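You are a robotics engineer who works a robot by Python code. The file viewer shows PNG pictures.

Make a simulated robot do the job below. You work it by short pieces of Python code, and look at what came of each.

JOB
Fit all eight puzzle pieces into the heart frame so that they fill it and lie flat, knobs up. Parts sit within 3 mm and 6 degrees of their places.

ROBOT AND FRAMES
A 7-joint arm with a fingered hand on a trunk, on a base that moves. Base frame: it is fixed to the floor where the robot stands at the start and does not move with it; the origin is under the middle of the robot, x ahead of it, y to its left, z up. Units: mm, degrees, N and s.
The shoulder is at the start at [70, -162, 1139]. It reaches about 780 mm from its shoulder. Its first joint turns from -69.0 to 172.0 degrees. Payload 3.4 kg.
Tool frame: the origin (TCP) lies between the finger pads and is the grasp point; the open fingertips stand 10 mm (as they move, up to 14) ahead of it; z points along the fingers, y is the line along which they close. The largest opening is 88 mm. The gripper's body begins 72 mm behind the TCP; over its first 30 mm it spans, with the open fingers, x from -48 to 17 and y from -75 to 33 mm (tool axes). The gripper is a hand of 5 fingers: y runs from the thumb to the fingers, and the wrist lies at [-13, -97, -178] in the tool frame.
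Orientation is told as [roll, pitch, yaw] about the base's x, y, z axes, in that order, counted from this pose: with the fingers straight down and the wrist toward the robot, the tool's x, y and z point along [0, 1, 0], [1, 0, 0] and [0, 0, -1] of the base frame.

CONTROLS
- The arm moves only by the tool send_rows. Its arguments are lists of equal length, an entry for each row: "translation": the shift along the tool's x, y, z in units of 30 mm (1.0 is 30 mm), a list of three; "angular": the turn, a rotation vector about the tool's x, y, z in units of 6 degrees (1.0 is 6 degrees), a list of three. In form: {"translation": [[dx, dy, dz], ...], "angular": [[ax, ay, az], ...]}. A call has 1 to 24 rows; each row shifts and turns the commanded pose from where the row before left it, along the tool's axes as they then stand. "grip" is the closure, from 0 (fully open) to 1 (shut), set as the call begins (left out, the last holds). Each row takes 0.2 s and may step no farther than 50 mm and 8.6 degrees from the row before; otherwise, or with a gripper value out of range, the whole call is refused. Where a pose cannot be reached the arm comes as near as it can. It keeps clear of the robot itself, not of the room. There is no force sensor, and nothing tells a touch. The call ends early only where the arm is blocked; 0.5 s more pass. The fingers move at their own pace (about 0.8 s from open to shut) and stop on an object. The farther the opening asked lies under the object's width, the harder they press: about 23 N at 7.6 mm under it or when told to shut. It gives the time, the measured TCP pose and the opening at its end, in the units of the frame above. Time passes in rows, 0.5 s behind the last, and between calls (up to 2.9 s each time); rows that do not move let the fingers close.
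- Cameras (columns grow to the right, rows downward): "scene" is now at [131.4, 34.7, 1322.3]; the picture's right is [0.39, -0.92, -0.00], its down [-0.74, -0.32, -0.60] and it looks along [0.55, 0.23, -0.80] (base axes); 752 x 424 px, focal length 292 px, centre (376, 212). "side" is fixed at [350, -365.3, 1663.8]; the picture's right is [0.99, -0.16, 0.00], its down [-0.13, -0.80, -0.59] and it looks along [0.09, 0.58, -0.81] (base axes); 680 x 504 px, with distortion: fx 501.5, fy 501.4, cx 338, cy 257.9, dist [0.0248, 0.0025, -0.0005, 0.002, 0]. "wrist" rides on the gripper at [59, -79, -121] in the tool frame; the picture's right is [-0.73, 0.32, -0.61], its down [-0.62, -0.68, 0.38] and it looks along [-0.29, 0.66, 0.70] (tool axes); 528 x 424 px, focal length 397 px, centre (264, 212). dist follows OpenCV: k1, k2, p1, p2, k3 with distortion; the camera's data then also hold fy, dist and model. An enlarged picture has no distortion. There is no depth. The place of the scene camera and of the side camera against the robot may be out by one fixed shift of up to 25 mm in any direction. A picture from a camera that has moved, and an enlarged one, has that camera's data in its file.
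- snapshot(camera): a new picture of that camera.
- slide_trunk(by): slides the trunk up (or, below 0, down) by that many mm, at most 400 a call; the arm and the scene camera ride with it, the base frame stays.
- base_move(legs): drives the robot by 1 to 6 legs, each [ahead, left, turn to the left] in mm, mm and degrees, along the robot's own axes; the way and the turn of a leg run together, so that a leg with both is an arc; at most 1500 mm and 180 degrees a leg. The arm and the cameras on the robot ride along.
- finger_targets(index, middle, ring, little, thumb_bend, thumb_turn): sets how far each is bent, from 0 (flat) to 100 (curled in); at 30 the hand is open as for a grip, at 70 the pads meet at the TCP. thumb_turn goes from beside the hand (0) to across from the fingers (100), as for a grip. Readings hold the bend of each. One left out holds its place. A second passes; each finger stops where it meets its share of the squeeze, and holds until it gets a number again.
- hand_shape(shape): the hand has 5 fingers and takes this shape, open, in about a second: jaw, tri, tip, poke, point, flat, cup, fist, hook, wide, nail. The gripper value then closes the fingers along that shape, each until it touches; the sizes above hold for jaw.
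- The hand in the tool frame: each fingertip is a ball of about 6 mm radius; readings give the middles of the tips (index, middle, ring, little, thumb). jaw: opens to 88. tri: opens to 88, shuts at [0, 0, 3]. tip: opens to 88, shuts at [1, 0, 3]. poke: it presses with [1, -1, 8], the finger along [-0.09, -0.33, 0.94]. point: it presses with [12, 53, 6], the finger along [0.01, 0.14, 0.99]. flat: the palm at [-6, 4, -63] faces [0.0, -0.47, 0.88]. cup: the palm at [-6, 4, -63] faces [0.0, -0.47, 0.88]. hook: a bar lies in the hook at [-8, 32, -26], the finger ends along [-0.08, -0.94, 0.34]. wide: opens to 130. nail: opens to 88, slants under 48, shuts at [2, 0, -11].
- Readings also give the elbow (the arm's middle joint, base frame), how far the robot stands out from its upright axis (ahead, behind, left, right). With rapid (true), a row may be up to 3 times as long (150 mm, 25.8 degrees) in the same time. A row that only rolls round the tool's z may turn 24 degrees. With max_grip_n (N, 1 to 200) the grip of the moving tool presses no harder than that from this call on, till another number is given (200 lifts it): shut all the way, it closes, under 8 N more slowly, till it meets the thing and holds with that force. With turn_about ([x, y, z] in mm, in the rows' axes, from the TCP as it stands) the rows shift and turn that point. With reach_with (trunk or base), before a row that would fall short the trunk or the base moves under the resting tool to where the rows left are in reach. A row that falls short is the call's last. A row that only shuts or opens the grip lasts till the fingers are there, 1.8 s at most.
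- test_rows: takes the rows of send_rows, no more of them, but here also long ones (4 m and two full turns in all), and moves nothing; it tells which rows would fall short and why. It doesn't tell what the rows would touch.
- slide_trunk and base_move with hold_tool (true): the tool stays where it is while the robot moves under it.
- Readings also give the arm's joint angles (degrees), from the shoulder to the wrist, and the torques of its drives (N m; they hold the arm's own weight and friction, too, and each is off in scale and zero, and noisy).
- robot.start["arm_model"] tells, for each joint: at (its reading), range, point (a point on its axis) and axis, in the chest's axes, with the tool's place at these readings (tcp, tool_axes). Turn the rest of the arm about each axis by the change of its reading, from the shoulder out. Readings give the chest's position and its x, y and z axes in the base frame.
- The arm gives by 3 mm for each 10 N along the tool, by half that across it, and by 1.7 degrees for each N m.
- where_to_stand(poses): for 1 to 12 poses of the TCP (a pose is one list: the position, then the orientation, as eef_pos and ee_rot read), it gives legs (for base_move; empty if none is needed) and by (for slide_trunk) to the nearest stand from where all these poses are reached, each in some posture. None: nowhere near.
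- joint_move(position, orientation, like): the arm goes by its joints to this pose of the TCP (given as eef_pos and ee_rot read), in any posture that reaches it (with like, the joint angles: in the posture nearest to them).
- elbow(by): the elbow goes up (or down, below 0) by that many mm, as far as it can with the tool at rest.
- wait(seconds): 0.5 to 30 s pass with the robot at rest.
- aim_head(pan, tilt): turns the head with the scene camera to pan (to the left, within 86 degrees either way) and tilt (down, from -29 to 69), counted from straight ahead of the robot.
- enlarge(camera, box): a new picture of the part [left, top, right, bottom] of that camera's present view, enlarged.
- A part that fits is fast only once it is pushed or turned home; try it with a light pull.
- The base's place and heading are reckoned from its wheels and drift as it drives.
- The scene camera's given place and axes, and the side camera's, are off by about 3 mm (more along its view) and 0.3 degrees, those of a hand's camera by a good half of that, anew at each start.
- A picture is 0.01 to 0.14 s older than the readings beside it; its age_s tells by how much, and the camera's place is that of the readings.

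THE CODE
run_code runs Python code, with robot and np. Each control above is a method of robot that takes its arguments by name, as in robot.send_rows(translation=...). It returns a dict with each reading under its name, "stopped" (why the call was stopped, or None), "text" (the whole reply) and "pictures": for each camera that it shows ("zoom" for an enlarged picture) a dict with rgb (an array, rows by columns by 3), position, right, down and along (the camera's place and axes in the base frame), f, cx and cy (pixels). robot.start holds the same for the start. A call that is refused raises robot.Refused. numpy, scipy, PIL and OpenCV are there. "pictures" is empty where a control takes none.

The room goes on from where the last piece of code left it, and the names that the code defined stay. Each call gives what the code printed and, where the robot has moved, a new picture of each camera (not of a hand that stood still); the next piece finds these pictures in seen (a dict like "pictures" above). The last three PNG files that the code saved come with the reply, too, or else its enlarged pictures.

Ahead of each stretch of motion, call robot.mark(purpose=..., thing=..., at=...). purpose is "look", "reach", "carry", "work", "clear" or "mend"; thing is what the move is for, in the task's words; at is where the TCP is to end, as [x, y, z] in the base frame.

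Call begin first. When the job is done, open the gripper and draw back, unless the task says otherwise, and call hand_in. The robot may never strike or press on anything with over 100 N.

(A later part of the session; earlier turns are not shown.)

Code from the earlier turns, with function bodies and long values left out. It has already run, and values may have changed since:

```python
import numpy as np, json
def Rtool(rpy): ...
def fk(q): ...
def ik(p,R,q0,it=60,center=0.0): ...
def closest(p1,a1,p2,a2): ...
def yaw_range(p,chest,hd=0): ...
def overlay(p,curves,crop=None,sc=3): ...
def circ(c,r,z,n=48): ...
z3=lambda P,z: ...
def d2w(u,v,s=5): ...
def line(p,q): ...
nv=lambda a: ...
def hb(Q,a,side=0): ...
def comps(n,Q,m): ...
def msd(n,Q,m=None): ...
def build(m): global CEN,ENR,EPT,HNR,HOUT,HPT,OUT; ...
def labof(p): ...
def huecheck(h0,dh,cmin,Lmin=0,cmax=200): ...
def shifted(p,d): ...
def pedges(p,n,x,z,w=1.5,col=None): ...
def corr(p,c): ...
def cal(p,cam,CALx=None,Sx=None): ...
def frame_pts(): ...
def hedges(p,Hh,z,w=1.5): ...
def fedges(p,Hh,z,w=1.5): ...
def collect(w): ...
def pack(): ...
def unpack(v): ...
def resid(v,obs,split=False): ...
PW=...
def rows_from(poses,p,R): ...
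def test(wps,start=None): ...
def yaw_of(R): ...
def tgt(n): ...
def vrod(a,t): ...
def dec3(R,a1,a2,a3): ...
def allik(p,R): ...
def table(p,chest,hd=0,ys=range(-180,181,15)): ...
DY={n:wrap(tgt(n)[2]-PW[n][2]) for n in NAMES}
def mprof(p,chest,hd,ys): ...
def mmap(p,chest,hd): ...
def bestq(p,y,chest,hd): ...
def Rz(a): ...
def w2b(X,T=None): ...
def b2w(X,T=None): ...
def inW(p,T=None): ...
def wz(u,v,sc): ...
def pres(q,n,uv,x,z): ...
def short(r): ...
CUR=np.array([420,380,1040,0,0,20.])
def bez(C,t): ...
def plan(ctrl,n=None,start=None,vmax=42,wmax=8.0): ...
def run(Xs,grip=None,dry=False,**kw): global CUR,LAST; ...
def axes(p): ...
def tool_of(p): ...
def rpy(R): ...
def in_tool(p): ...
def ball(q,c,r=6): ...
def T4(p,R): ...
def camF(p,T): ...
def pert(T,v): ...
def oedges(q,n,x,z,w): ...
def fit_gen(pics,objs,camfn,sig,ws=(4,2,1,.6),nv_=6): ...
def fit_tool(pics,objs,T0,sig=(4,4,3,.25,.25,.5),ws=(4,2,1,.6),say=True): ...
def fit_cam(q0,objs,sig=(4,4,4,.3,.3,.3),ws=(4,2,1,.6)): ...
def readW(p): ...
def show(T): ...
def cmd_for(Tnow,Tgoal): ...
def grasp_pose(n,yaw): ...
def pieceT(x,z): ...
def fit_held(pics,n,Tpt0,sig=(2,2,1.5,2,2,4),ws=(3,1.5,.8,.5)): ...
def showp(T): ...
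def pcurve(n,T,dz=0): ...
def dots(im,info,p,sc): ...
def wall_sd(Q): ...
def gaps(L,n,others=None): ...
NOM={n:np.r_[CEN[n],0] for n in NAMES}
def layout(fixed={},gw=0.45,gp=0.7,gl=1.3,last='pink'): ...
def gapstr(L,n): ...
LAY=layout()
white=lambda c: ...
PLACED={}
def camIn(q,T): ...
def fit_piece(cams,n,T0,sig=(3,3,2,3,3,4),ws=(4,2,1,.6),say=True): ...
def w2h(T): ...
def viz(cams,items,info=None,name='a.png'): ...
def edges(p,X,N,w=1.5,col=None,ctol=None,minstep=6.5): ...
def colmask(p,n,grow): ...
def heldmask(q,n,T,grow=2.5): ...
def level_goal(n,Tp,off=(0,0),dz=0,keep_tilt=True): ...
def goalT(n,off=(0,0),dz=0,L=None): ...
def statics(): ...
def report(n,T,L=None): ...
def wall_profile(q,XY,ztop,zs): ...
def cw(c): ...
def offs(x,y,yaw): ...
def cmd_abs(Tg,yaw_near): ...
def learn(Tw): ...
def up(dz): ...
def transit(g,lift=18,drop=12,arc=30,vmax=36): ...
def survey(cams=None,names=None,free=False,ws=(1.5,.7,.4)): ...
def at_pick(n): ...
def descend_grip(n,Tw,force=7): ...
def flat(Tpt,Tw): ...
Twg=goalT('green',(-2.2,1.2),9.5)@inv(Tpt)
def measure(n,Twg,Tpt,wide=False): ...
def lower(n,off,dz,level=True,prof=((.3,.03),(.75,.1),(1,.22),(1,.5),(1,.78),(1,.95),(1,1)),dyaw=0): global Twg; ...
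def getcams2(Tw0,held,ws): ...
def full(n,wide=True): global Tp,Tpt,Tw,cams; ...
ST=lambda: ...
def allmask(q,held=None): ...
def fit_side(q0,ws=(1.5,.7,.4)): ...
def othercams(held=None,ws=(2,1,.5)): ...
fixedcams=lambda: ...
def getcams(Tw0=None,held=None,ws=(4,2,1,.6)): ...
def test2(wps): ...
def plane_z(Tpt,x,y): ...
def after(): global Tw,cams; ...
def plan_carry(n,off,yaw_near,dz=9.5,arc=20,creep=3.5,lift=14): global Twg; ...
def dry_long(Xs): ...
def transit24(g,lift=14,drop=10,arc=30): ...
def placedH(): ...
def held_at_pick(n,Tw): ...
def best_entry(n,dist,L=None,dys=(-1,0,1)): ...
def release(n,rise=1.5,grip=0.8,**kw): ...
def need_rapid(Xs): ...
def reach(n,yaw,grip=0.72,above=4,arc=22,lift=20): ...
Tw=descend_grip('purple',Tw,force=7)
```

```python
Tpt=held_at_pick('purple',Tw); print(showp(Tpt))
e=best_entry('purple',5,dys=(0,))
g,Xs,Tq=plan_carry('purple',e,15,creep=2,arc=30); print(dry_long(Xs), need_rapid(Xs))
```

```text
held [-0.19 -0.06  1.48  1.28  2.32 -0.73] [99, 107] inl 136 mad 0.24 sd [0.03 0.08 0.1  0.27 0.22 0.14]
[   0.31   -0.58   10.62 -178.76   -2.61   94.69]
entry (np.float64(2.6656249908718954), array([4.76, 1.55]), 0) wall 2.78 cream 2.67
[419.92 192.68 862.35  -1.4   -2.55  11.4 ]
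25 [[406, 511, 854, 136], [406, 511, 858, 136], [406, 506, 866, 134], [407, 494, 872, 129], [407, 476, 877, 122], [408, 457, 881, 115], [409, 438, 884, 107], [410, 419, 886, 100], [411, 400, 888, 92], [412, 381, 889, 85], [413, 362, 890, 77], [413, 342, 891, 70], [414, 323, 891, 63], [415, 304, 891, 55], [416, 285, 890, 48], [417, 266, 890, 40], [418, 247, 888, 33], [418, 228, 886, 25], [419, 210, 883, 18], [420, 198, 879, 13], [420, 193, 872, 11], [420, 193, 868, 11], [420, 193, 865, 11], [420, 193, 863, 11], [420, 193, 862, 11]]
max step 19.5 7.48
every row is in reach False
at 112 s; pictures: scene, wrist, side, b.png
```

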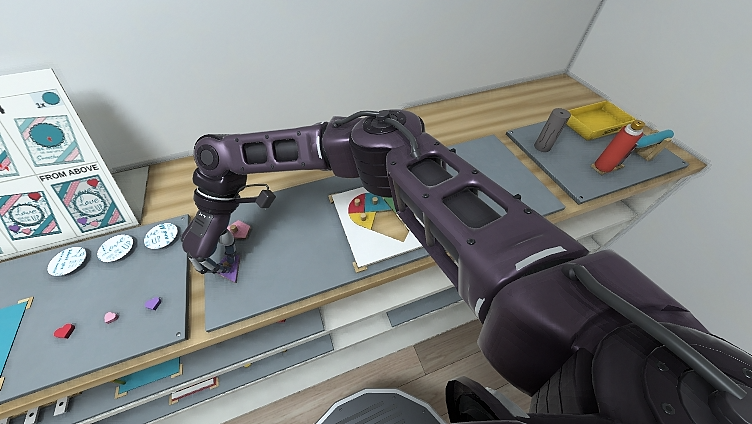

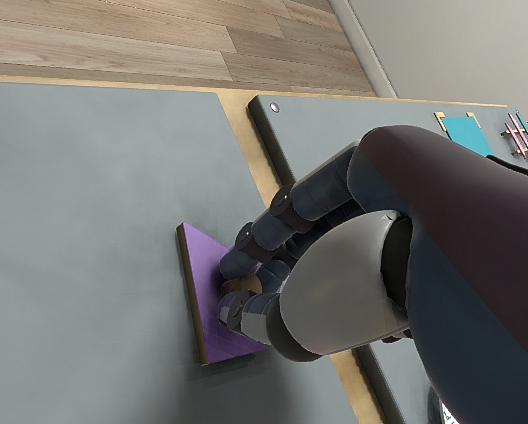

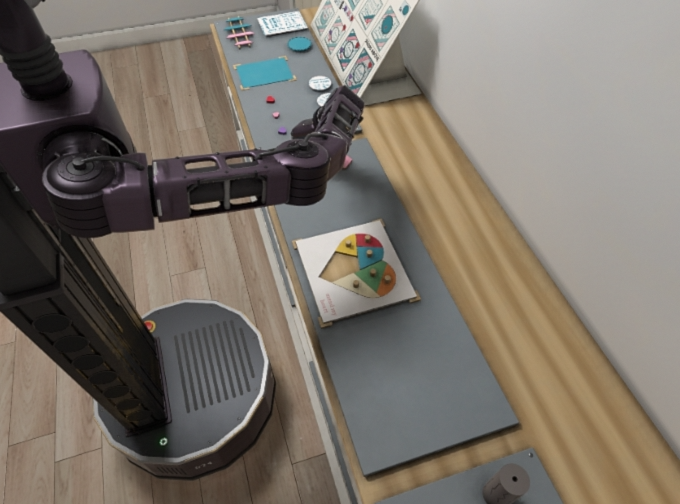

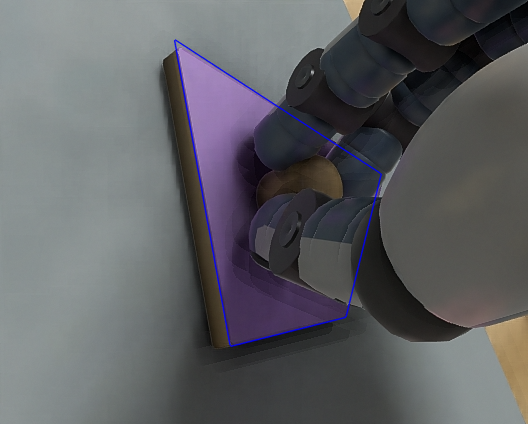

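```python
Tpt=flat(Tpt,Tw); Tpt[2,3]=11.4
g,Xs,Tq=plan_carry('purple',e,15,creep=2,arc=30,dz=10)
Xs=transit24(g,arc=30); print(run(Xs,dry=True),need_rapid(Xs))
robot.mark(purpose='carry',thing='purple puzzle piece',at=(g[:3]-[0,0,10]).tolist())
r=run(Xs); print(r['fingertips'],r['joint angles']); Tpt=Tq
```

```text
[420.37 192.51 863.61  -0.01  -0.3   11.34]
25 [[406, 511, 854, 136], [406, 511, 858, 136], [406, 506, 866, 134], [407, 494, 872, 129], [408, 476, 877, 122], [408, 457, 881, 115], [409, 438, 884, 107], [410, 419, 886, 100], [411, 400, 888, 92], [412, 381, 889, 85], [413, 361, 890, 77], [414, 342, 891, 70], [414, 323, 892, 62], [415, 304, 892, 55], [416, 285, 891, 48], [417, 266, 891, 40], [418, 247, 889, 33], [419, 228, 887, 25], [420, 210, 884, 18], [420, 198, 880, 13], [420, 193, 874, 11], [420, 193, 869, 11], [420, 193, 866, 11], [420, 193, 864, 11], [420, 193, 864, 11]]
max step 19.4 7.46
every row is in reach False
cmd [420.37 192.51 863.61  -0.01  -0.3   11.34] got [420.3, 193.5, 864.8] [-0.2, -0.4, 11.6] w 1.4 t 117.0 stop None
[[8.6, 5.7, 3.8], [-6.9, 8.7, 4.1], [-20.6, -3.5, -54.1], [-31.5, -4.5, -58.5], [0.4, -9.3, 3.0]] [86.6, 66.3, -112.3, 135.3, 31.2, -65.5, 84.8]
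at 117 s; pictures: scene, wrist, side
```

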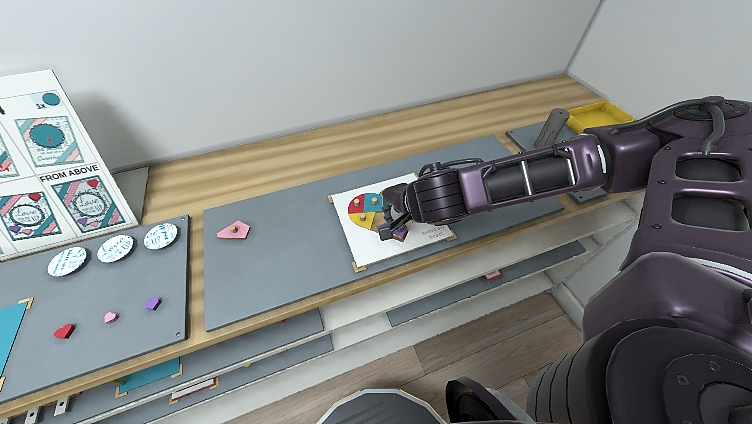

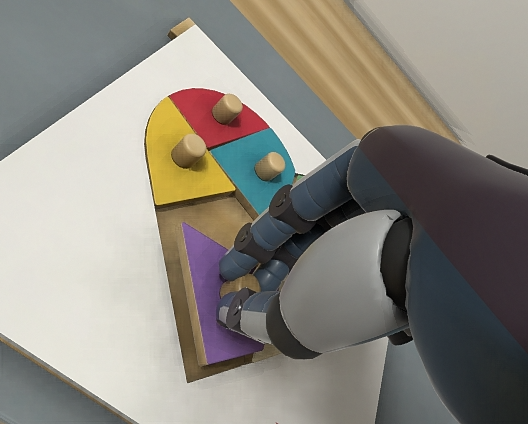

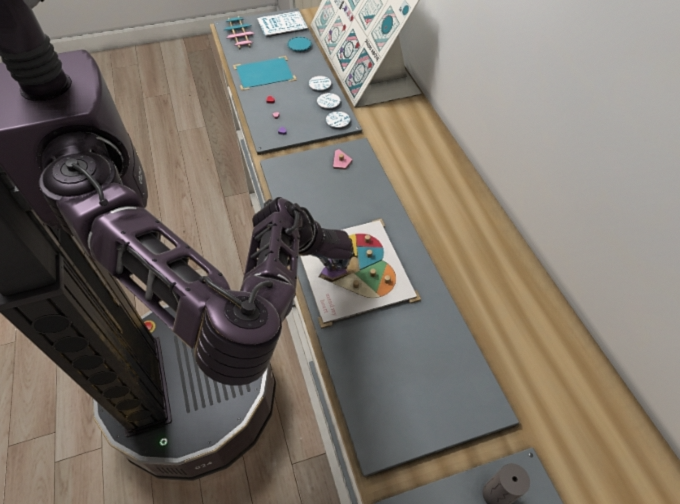

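```python
Tw,Tp,Tpt,cams=measure('purple',Twg,Tpt,True); print(e)
```

```text
wrist 284 / 285 mad 0.07 sd [0.03 0.03 0.05 0.03 0.03 0.03] vs plan [-0.06 -0.74  0.61] vs read rot [0.03 0.16 0.02]
  scene 247 / 249 mad 0.04 moved [-0.56 -0.14 -0.12]
  side: frame shift [-0.01  0.12  0.01] sd [0.03 0.04 0.03] 268 / 269 mad 0.05
 piece pts [96, 96, 50, 66] inl 303 mad 0.10 sd [0.05 0.05 0.06 0.32 0.23 0.14]
 purple off target [ 5.06  0.06 -1.77] tilt [0.89 0.59] above seat 9.30..10.30 gaps wall 3.37 cream 0.61
 slip in hand [-0.74  0.42  0.83 -0.27 -1.06  1.99]
 vision-cmd [ 2.71  0.49 -0.91 -0.2  -0.09  0.26]
[4.76 1.55]
at 117 s; pictures: a.png
```

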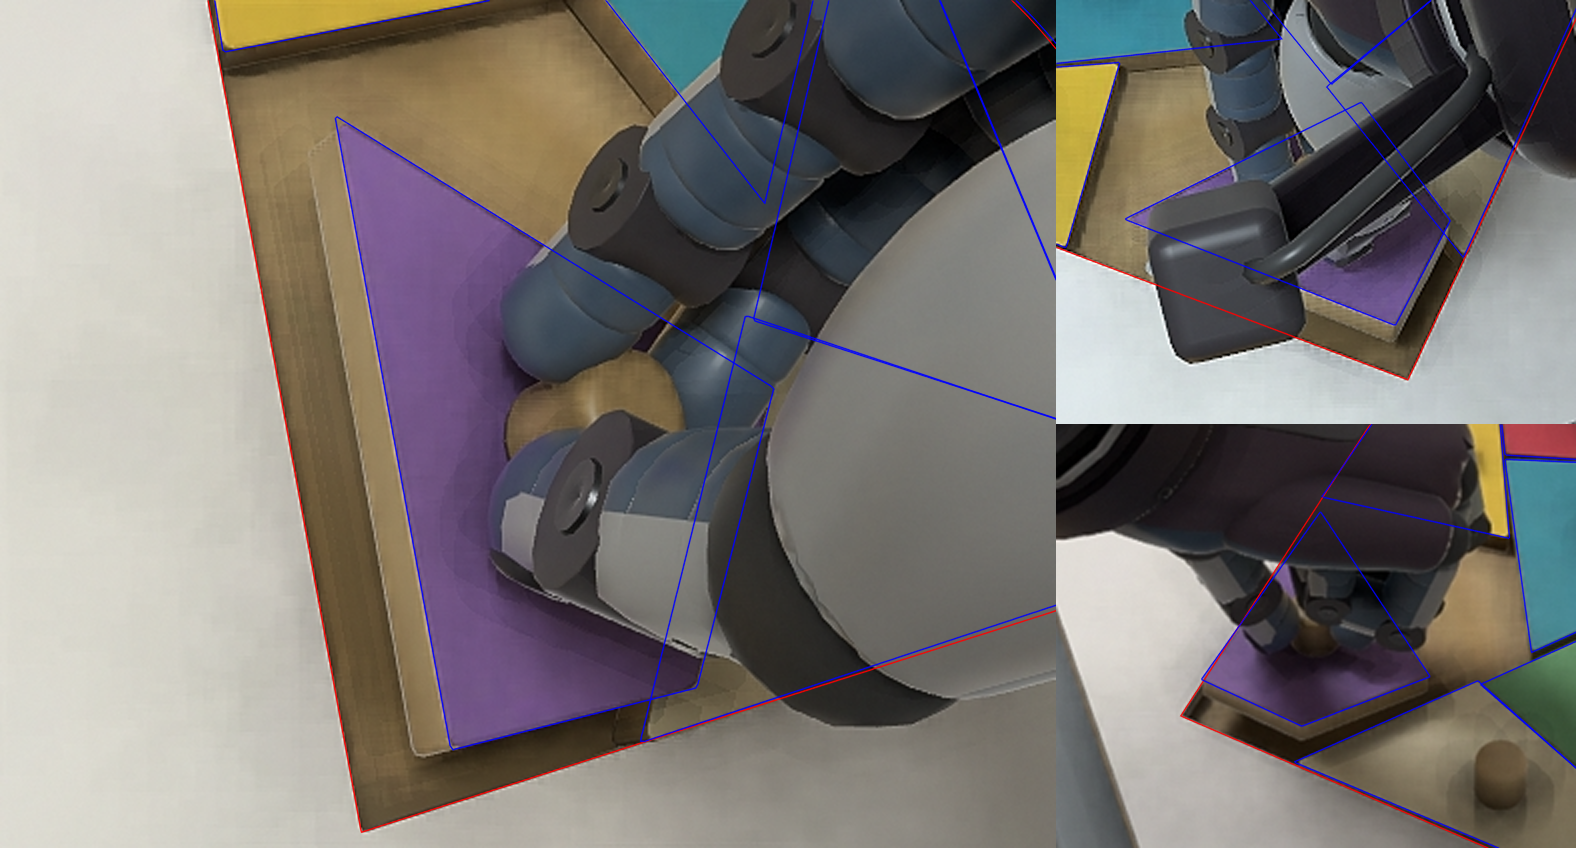

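```python
lower('purple',e*0.8,1.4)
```

```text
move [-1.62  0.84 -8.37  0.4  -0.99  1.76]
cmd [418.75 193.35 855.24   0.39  -1.28  13.11] got [420.0, 194.1, 855.5] [0.3, -1.0, 13.4] w 1.4 t 118.7 stop None
[84.8, 66.9, -112.8, 134.7, 28.4, -62.7, 84.3] [[8.6, 5.7, 3.8], [-6.9, 8.7, 4.1], [-20.6, -3.5, -54.1], [-31.5, -4.5, -58.5], [0.4, -9.3, 3.0]]
at 119 s; pictures: scene, wrist, side
```

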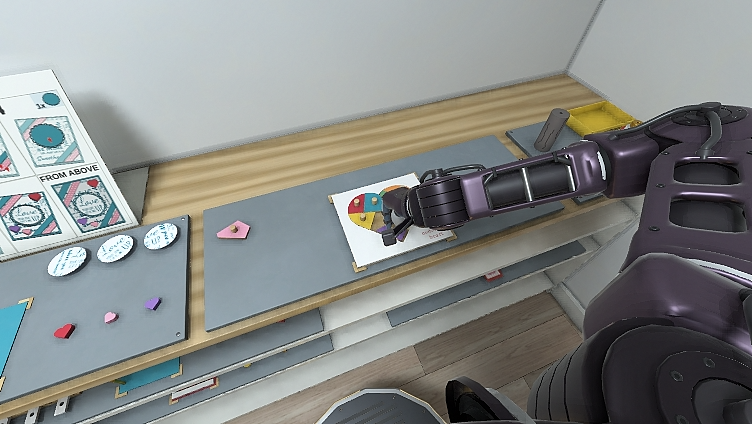

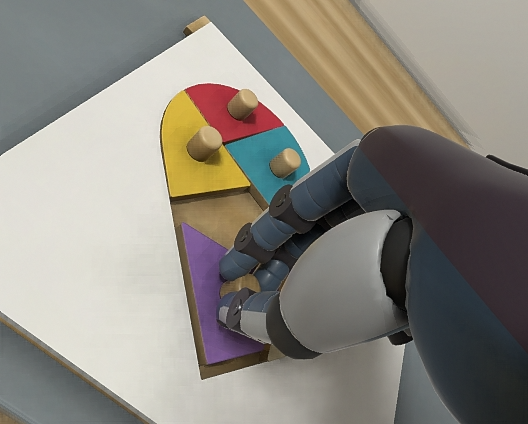

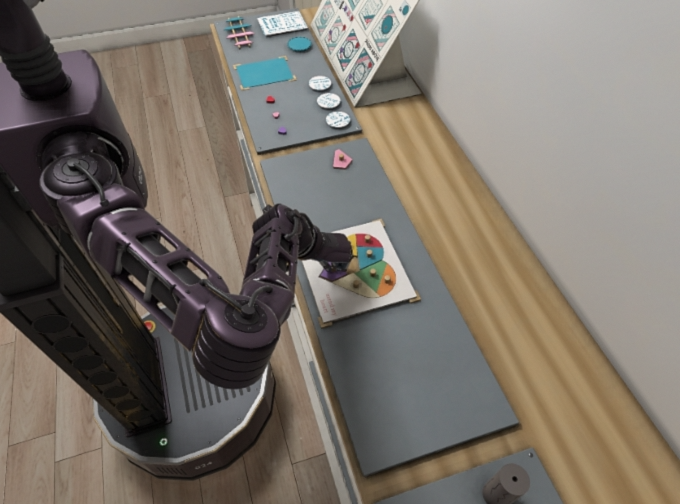

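```python
Tw,Tp,Tpt,cams=measure('purple',Twg,Tpt)
```

```text
wrist 192 / 195 mad 0.06 sd [0.03 0.04 0.05 0.03 0.04 0.03] vs plan [ 0.47  0.28 -0.79] vs read rot [0.02 0.08 0.01]
  scene 232 / 232 mad 0.04 moved [-0.77 -0.19 -0.6 ]
  side: frame shift [-0.01  0.11  0.01] sd [0.03 0.04 0.04] 261 / 261 mad 0.05
 piece pts [96, 96, 62, 67] inl 320 mad 0.07 sd [0.05 0.04 0.06 0.29 0.22 0.13]
 purple off target [4.24 1.47 0.03] tilt [ 0.33 -0.11] above seat 0.39..0.71 gaps wall 2.48 cream 2.70
 slip in hand [ 0.02 -0.02  0.04  0.07 -0.05 -0.  ]
 vision-cmd [ 3.18  0.76 -1.7  -0.1   0.16  0.29]
at 119 s; pictures: a.png
```

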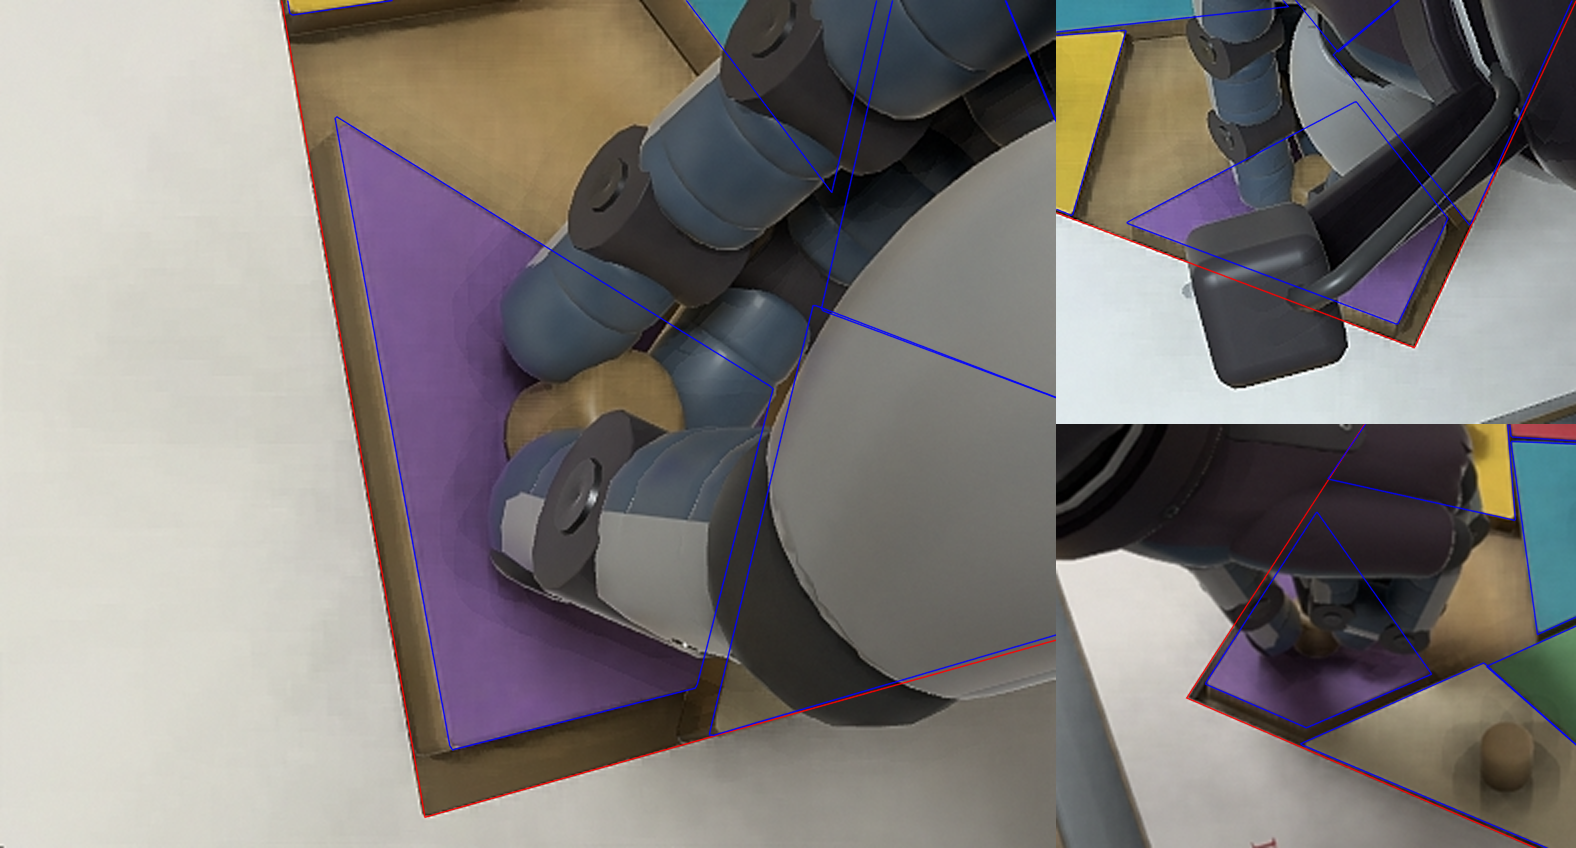

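```python
import inspect
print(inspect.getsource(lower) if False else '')
r=lower('purple',(-0.2,0),0.45,level=False,prof=((.35,1),(.75,1),(.95,1),(1,1)))
print(CUR)
```

```text
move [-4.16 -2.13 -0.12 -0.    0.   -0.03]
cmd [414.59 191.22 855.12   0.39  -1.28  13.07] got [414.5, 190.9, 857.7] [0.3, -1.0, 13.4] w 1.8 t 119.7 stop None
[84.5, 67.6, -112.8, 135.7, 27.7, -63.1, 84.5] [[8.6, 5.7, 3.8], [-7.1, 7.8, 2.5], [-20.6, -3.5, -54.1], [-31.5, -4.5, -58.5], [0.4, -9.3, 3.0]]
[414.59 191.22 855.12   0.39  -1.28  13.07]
at 120 s; pictures: scene, wrist, side
```

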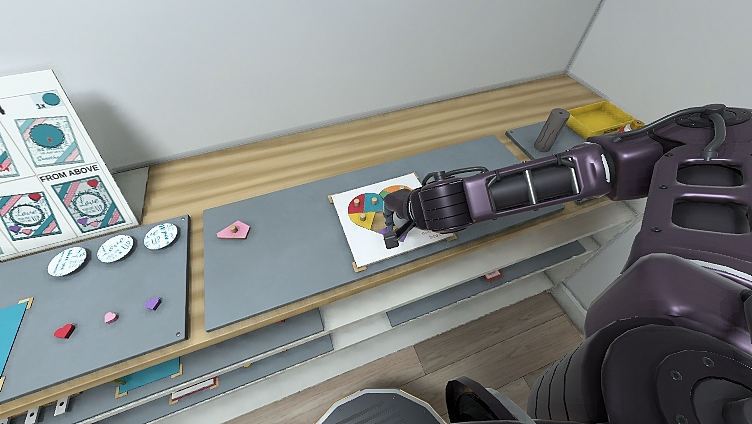

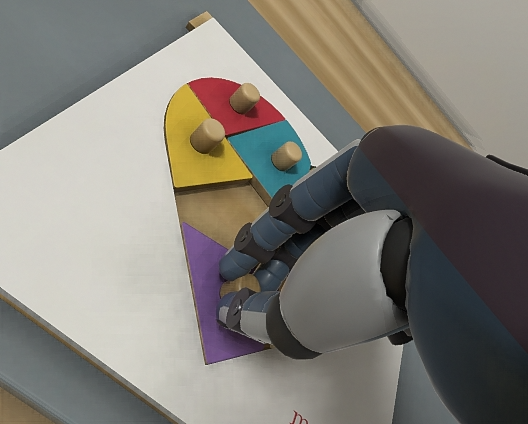

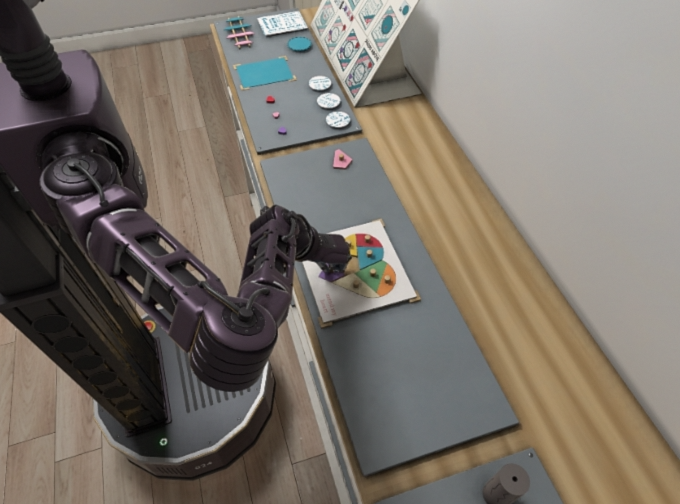

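```python
res=full('purple',False)
print(type(res))
```

```text
wrist 180 / 180 mad 0.03 sd [0.03 0.06 0.07 0.04 0.04 0.03] vs plan [-0.65 -0.13  0.19] vs read rot [0.17 0.18 0.04]
  scene 223 / 223 mad 0.03 moved [-0.71 -0.44 -0.09]
  side: frame shift [-0.01  0.11  0.01] sd [0.03 0.04 0.04] 256 / 256 mad 0.05
 piece pts [94, 95, 58, 64] inl 291 mad 0.09 sd [0.05 0.04 0.07 0.34 0.24 0.15]
 purple off target [-0.88 -0.09  0.02] tilt [-0.13 -0.34] above seat 0.53..0.92 gaps wall -0.23 cream 2.06
 slip in hand [-0.08 -0.01 -0.06  0.04  0.57  0.01]
 vision-cmd [ 2.53  0.63 -1.51  0.02  0.22  0.32]
orange moved [-0.   -0.01 -0.09] pts [82, 166] inl 202 mad 0.35 sd [0.07 0.11 0.14]
green moved [ 0.03  0.08 -0.07] pts [32, 191] inl 218 mad 0.15 sd [0.04 0.05 0.09]
red moved [-0.01  0.01  0.05] pts [141, 132] inl 241 mad 0.27 sd [0.06 0.05 0.14]
blue moved [ 0.05  0.04 -0.12] pts [22, 133, 170] inl 285 mad 0.29 sd [0.04 0.04 0.13]
cream moved [-0.36  0.11  0.56] pts [71] inl 71 mad 0.05 sd [0.15 0.08 0.2 ]
yellow moved [ 0.    0.   -0.01] pts [51, 148, 89] inl 287 mad 0.09 sd [0.03 0.03 0.09]
 orange off target [ 0.15 -0.08  0.55] tilt [ 0. -0.] above seat 0.00..0.00 gaps wall 0.18 green 0.15 cream 0.62
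 green off target [-0.13 -1.23  0.52] tilt [-0. -0.] above seat 0.00..0.00 gaps wall 1.57 orange 0.15 blue 2.23 cream 0.04
 red off target [ 0.34  0.06 -0.43] tilt [-0. -0.] above seat 0.00..0.00 gaps wall 0.16 blue 0.06 yellow -0.04
 blue off target [0.37 0.36 0.18] tilt [-0. -0.] above seat -0.00..0.00 gaps wall 0.20 green 2.24 red 0.06 yellow 0.54
 cream off target [-0.03 -0.3   0.79] tilt [-0.  0.] above seat -0.00..0.00 gaps wall -0.46 orange 0.63 green 0.04
 yellow off target [ 0.7   0.72 -1.34] tilt [-0. -0.] above seat 0.00..0.00 gaps wall 0.10 red -0.06 blue 0.52
 purple off target [-0.88 -0.09  0.02] tilt [-0.13 -0.34] above seat 0.53..0.92 gaps wall -0.23 cream 1.91
<class 'NoneType'>
at 120 s; pictures: a.png
```

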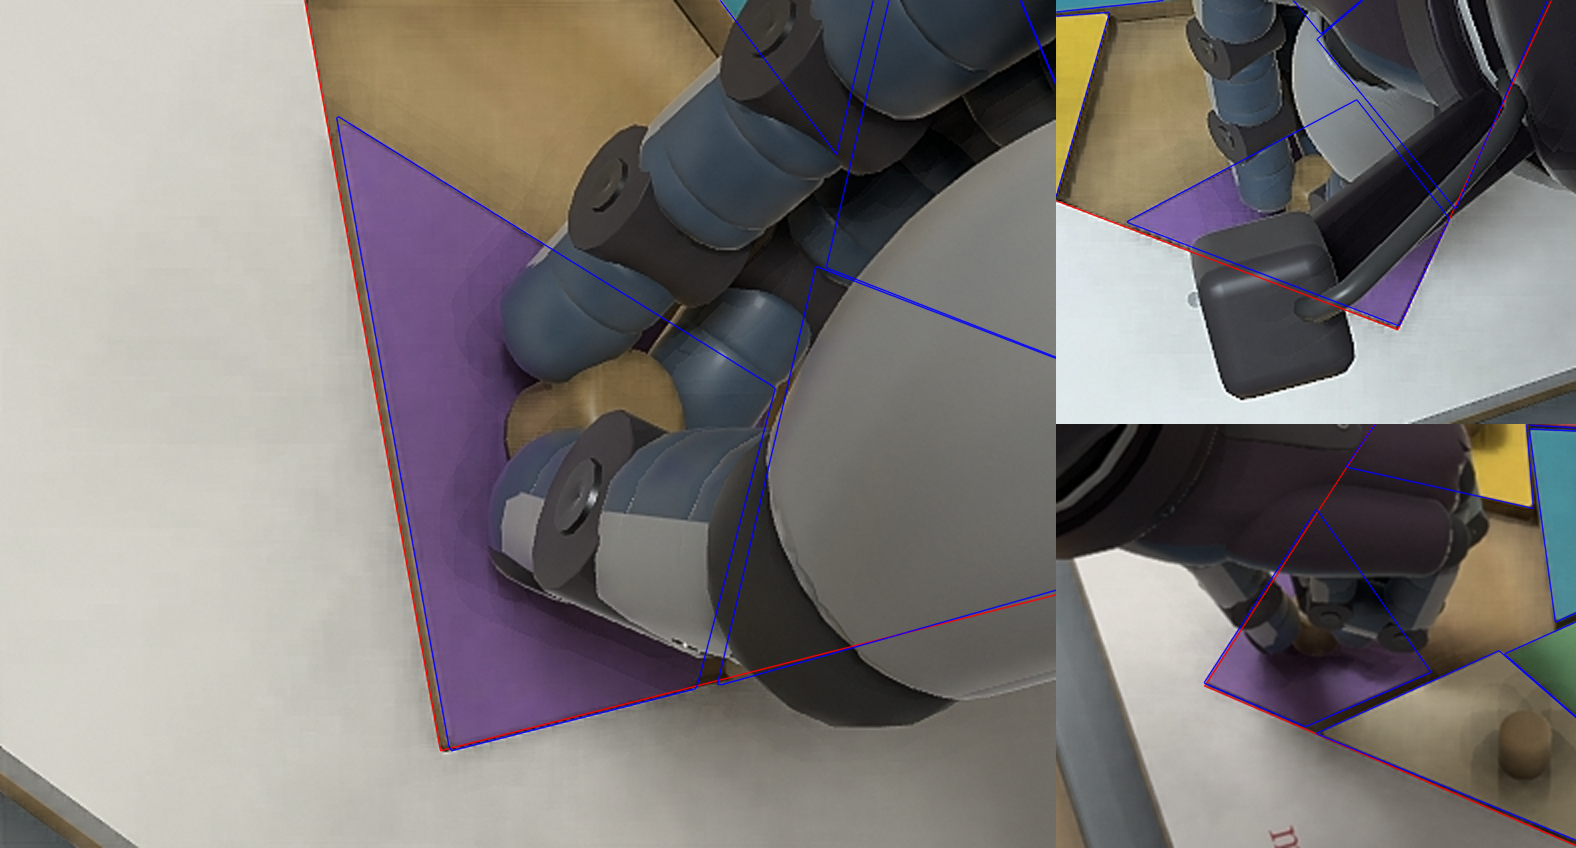

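```python
PLACED['purple']=np.r_[Tp[:2,3],showp(Tp)[5]]
r=release('purple',max_grip_n=200,grip=0.78)
print(CUR)
```

```text
cmd [414.59 191.22 856.62   0.39  -1.28  13.07] got [415.0, 191.8, 857.9] [0.3, -1.0, 13.4] w 20.0 t 121.2 stop None
[[7.4, 16.1, 3.1], [-7.5, 16.3, 2.8], [-21.2, -5.5, -46.8], [-30.7, -7.5, -53.1], [-0.4, -17.0, 2.8]]
[414.59 191.22 856.62   0.39  -1.28  13.07]
at 121 s; pictures: scene, wrist, side
```

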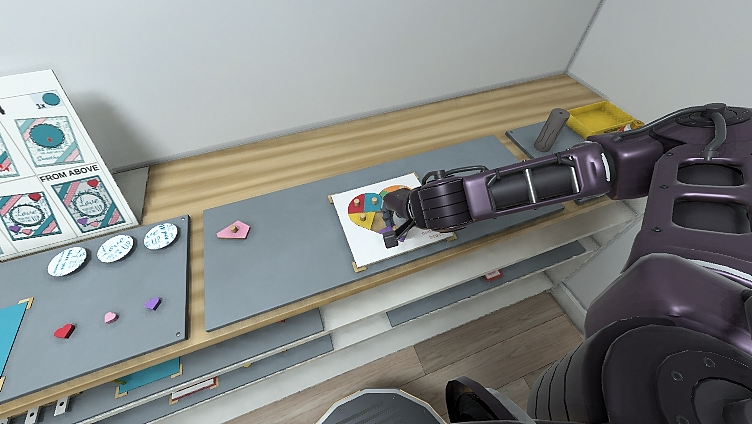

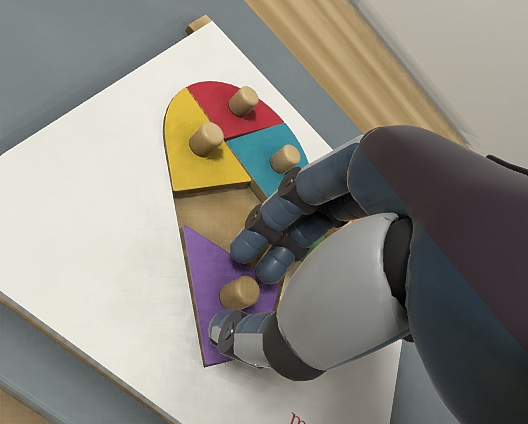

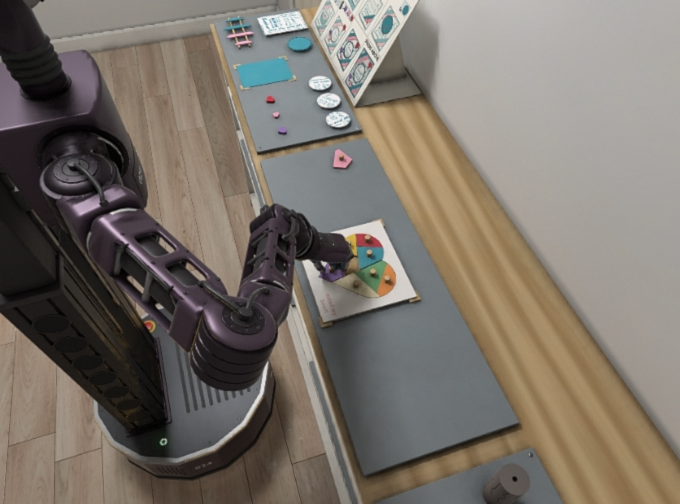

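```python
after()
print(PW['pink'], DY.get('pink') if isinstance(DY,dict) else DY)
for n in LAY: print(n, np.round(LAY[n],2), np.round(NOM[n],2) if n in NOM else None)
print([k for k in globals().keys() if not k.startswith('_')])
```

```text
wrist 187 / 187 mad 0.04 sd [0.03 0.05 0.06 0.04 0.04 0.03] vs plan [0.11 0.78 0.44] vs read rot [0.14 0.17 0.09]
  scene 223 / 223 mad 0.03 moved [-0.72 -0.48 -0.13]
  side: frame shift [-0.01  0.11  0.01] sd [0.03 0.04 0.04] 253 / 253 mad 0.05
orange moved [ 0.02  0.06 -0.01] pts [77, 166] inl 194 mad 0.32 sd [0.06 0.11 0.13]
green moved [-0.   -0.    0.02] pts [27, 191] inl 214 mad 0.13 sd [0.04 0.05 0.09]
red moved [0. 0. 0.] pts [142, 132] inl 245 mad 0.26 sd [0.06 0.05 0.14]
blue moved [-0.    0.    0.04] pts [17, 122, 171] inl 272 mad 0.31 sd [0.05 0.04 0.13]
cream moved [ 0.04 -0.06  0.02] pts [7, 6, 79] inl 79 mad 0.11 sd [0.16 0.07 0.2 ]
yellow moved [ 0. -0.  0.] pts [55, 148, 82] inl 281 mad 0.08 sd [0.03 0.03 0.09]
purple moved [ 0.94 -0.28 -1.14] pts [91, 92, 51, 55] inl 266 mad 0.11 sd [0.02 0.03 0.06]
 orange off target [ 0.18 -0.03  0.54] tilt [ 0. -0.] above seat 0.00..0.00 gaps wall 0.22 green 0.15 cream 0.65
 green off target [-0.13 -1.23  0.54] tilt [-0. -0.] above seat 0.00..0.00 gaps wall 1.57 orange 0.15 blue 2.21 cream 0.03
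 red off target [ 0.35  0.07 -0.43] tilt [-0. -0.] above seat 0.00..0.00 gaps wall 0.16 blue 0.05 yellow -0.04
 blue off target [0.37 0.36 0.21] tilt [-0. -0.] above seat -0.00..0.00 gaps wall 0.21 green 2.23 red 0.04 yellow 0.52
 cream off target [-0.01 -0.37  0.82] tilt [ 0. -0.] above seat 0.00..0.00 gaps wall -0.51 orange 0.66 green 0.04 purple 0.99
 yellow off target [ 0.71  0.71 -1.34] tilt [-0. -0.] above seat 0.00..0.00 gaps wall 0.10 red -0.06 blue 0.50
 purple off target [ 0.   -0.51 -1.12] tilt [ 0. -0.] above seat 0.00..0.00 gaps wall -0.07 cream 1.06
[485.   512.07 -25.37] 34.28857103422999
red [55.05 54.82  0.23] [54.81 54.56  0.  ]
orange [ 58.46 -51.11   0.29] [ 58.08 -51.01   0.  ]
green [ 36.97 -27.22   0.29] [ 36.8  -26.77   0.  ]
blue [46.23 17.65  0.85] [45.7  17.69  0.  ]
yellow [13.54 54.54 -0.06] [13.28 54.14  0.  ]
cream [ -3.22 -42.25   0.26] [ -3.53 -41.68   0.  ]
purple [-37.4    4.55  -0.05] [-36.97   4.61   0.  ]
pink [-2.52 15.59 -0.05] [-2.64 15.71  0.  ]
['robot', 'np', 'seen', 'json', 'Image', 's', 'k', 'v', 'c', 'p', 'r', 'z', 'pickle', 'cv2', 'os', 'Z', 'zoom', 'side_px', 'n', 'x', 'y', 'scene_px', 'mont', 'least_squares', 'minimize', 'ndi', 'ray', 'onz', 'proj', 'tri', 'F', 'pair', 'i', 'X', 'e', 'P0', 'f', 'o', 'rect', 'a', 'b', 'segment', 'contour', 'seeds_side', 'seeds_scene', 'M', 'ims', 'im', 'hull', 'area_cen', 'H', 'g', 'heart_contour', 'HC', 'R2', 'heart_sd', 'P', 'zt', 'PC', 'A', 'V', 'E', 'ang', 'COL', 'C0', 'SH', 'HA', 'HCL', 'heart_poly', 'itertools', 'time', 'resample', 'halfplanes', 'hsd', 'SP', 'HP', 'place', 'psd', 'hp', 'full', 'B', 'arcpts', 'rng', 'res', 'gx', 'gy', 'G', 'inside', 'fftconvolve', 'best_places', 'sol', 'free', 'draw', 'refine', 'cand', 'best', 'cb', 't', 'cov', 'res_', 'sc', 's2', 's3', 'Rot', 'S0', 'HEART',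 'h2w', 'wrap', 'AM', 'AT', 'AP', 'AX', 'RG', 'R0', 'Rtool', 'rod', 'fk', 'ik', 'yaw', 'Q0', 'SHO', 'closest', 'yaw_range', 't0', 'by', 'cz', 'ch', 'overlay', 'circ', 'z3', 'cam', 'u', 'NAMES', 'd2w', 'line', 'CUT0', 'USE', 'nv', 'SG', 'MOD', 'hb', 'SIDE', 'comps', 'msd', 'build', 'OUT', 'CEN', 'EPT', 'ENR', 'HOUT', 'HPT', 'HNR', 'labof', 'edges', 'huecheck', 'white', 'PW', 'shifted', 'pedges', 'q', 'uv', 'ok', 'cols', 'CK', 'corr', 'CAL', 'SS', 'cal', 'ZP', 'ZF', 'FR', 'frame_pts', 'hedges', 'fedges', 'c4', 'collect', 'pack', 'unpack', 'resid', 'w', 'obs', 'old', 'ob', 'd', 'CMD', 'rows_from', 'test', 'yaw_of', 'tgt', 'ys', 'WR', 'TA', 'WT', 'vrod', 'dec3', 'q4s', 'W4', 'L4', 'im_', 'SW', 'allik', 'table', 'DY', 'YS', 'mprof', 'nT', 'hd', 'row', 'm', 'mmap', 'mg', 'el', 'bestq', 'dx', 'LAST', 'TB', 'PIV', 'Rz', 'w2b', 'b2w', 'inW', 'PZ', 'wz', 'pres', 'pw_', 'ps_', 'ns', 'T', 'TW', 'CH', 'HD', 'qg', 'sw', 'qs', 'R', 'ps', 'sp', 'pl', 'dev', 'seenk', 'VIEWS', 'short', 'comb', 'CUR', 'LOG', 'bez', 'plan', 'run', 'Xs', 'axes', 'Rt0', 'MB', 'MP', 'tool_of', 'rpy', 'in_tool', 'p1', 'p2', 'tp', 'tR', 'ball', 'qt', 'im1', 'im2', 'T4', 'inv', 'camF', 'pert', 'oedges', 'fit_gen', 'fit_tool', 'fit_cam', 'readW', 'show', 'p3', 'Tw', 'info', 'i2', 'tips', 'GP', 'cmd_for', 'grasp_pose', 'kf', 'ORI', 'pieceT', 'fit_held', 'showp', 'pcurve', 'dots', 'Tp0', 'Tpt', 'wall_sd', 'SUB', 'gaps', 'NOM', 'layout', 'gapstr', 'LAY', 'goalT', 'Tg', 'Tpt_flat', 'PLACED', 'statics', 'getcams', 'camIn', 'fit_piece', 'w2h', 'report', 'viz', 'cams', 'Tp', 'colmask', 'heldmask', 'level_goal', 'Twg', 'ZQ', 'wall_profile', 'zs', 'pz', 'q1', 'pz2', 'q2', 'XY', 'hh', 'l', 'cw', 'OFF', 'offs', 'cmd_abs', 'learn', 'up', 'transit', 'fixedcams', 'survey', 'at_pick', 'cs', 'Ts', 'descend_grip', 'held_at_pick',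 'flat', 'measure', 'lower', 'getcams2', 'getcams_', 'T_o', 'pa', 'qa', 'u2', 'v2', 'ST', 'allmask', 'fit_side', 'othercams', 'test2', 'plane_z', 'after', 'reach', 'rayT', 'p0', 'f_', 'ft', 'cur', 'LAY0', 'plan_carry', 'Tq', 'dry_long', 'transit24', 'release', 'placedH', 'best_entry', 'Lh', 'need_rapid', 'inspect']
at 121 s; pictures: a.png
```

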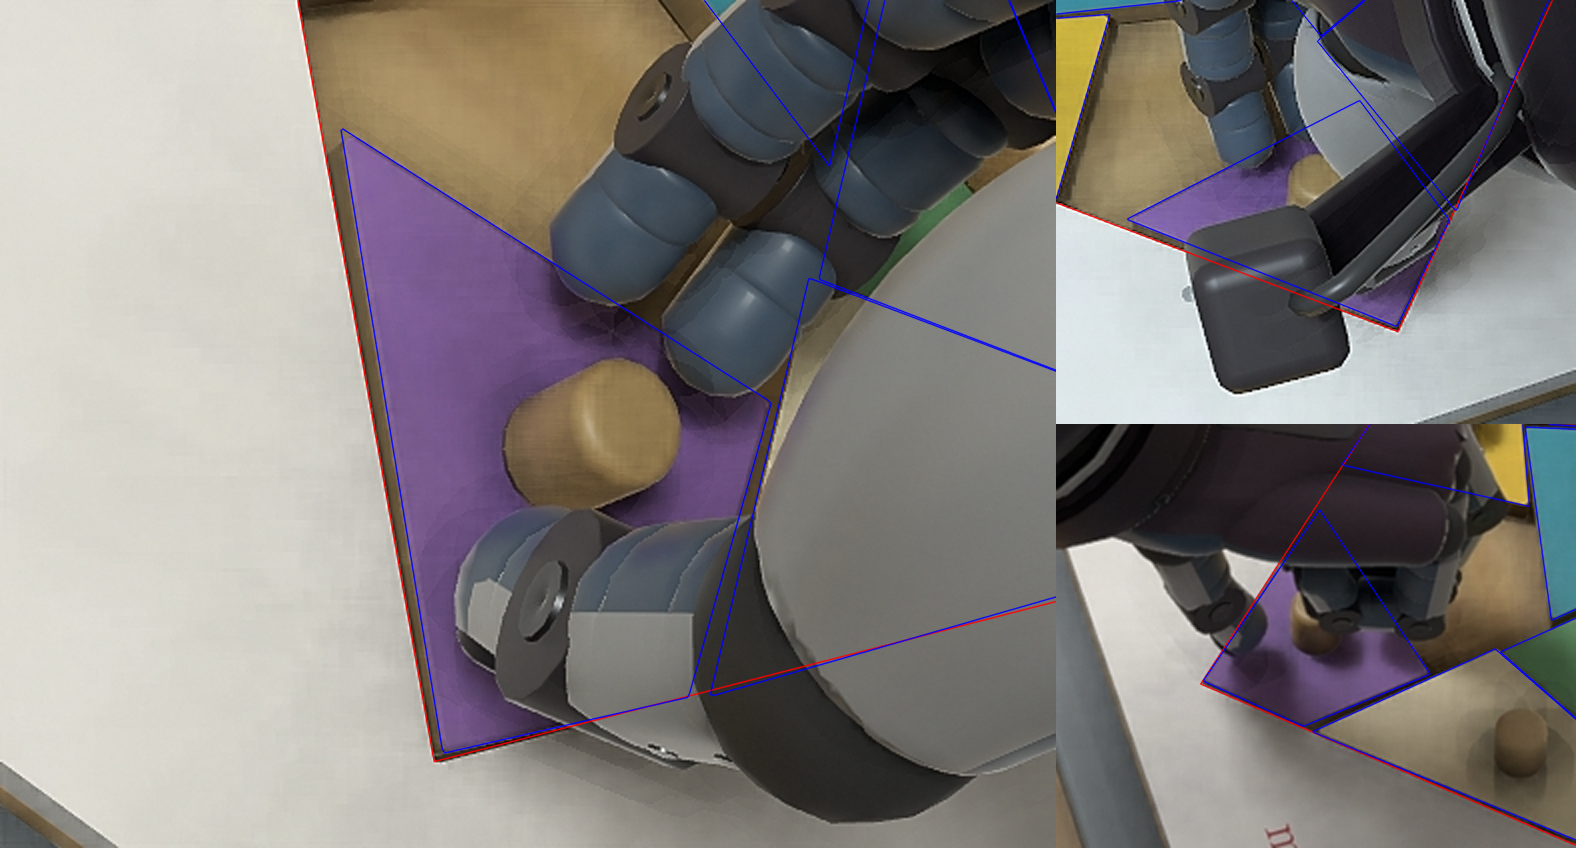

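```python
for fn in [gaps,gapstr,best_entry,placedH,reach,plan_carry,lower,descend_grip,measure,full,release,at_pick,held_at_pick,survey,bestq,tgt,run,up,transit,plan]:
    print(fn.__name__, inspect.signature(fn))
PH=placedH()
print(PH)
print(gaps('pink',LAY['pink'],PH))
```

```text
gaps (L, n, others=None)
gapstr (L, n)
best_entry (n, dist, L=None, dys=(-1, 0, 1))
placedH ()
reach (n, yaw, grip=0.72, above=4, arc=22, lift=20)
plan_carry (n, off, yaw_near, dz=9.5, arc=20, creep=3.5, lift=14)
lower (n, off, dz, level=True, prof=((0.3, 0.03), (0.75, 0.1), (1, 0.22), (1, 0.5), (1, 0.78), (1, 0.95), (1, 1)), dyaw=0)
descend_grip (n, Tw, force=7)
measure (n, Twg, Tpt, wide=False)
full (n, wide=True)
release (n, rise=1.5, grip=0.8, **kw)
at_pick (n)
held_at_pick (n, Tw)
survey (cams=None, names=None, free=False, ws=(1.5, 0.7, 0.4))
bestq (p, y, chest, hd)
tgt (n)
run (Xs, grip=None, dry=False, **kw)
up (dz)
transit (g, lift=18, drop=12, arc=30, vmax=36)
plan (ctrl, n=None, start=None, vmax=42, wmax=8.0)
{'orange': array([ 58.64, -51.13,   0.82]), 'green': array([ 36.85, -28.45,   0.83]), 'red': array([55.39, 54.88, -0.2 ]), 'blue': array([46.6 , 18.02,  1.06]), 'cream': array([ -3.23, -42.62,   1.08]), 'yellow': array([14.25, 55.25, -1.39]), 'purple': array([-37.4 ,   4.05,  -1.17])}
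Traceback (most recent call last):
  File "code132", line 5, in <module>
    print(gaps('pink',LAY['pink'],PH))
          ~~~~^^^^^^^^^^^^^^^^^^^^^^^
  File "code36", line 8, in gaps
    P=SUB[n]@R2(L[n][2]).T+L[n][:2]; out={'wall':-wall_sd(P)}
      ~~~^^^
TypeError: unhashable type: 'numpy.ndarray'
at 121 s; pictures: none, as the robot has not moved
```

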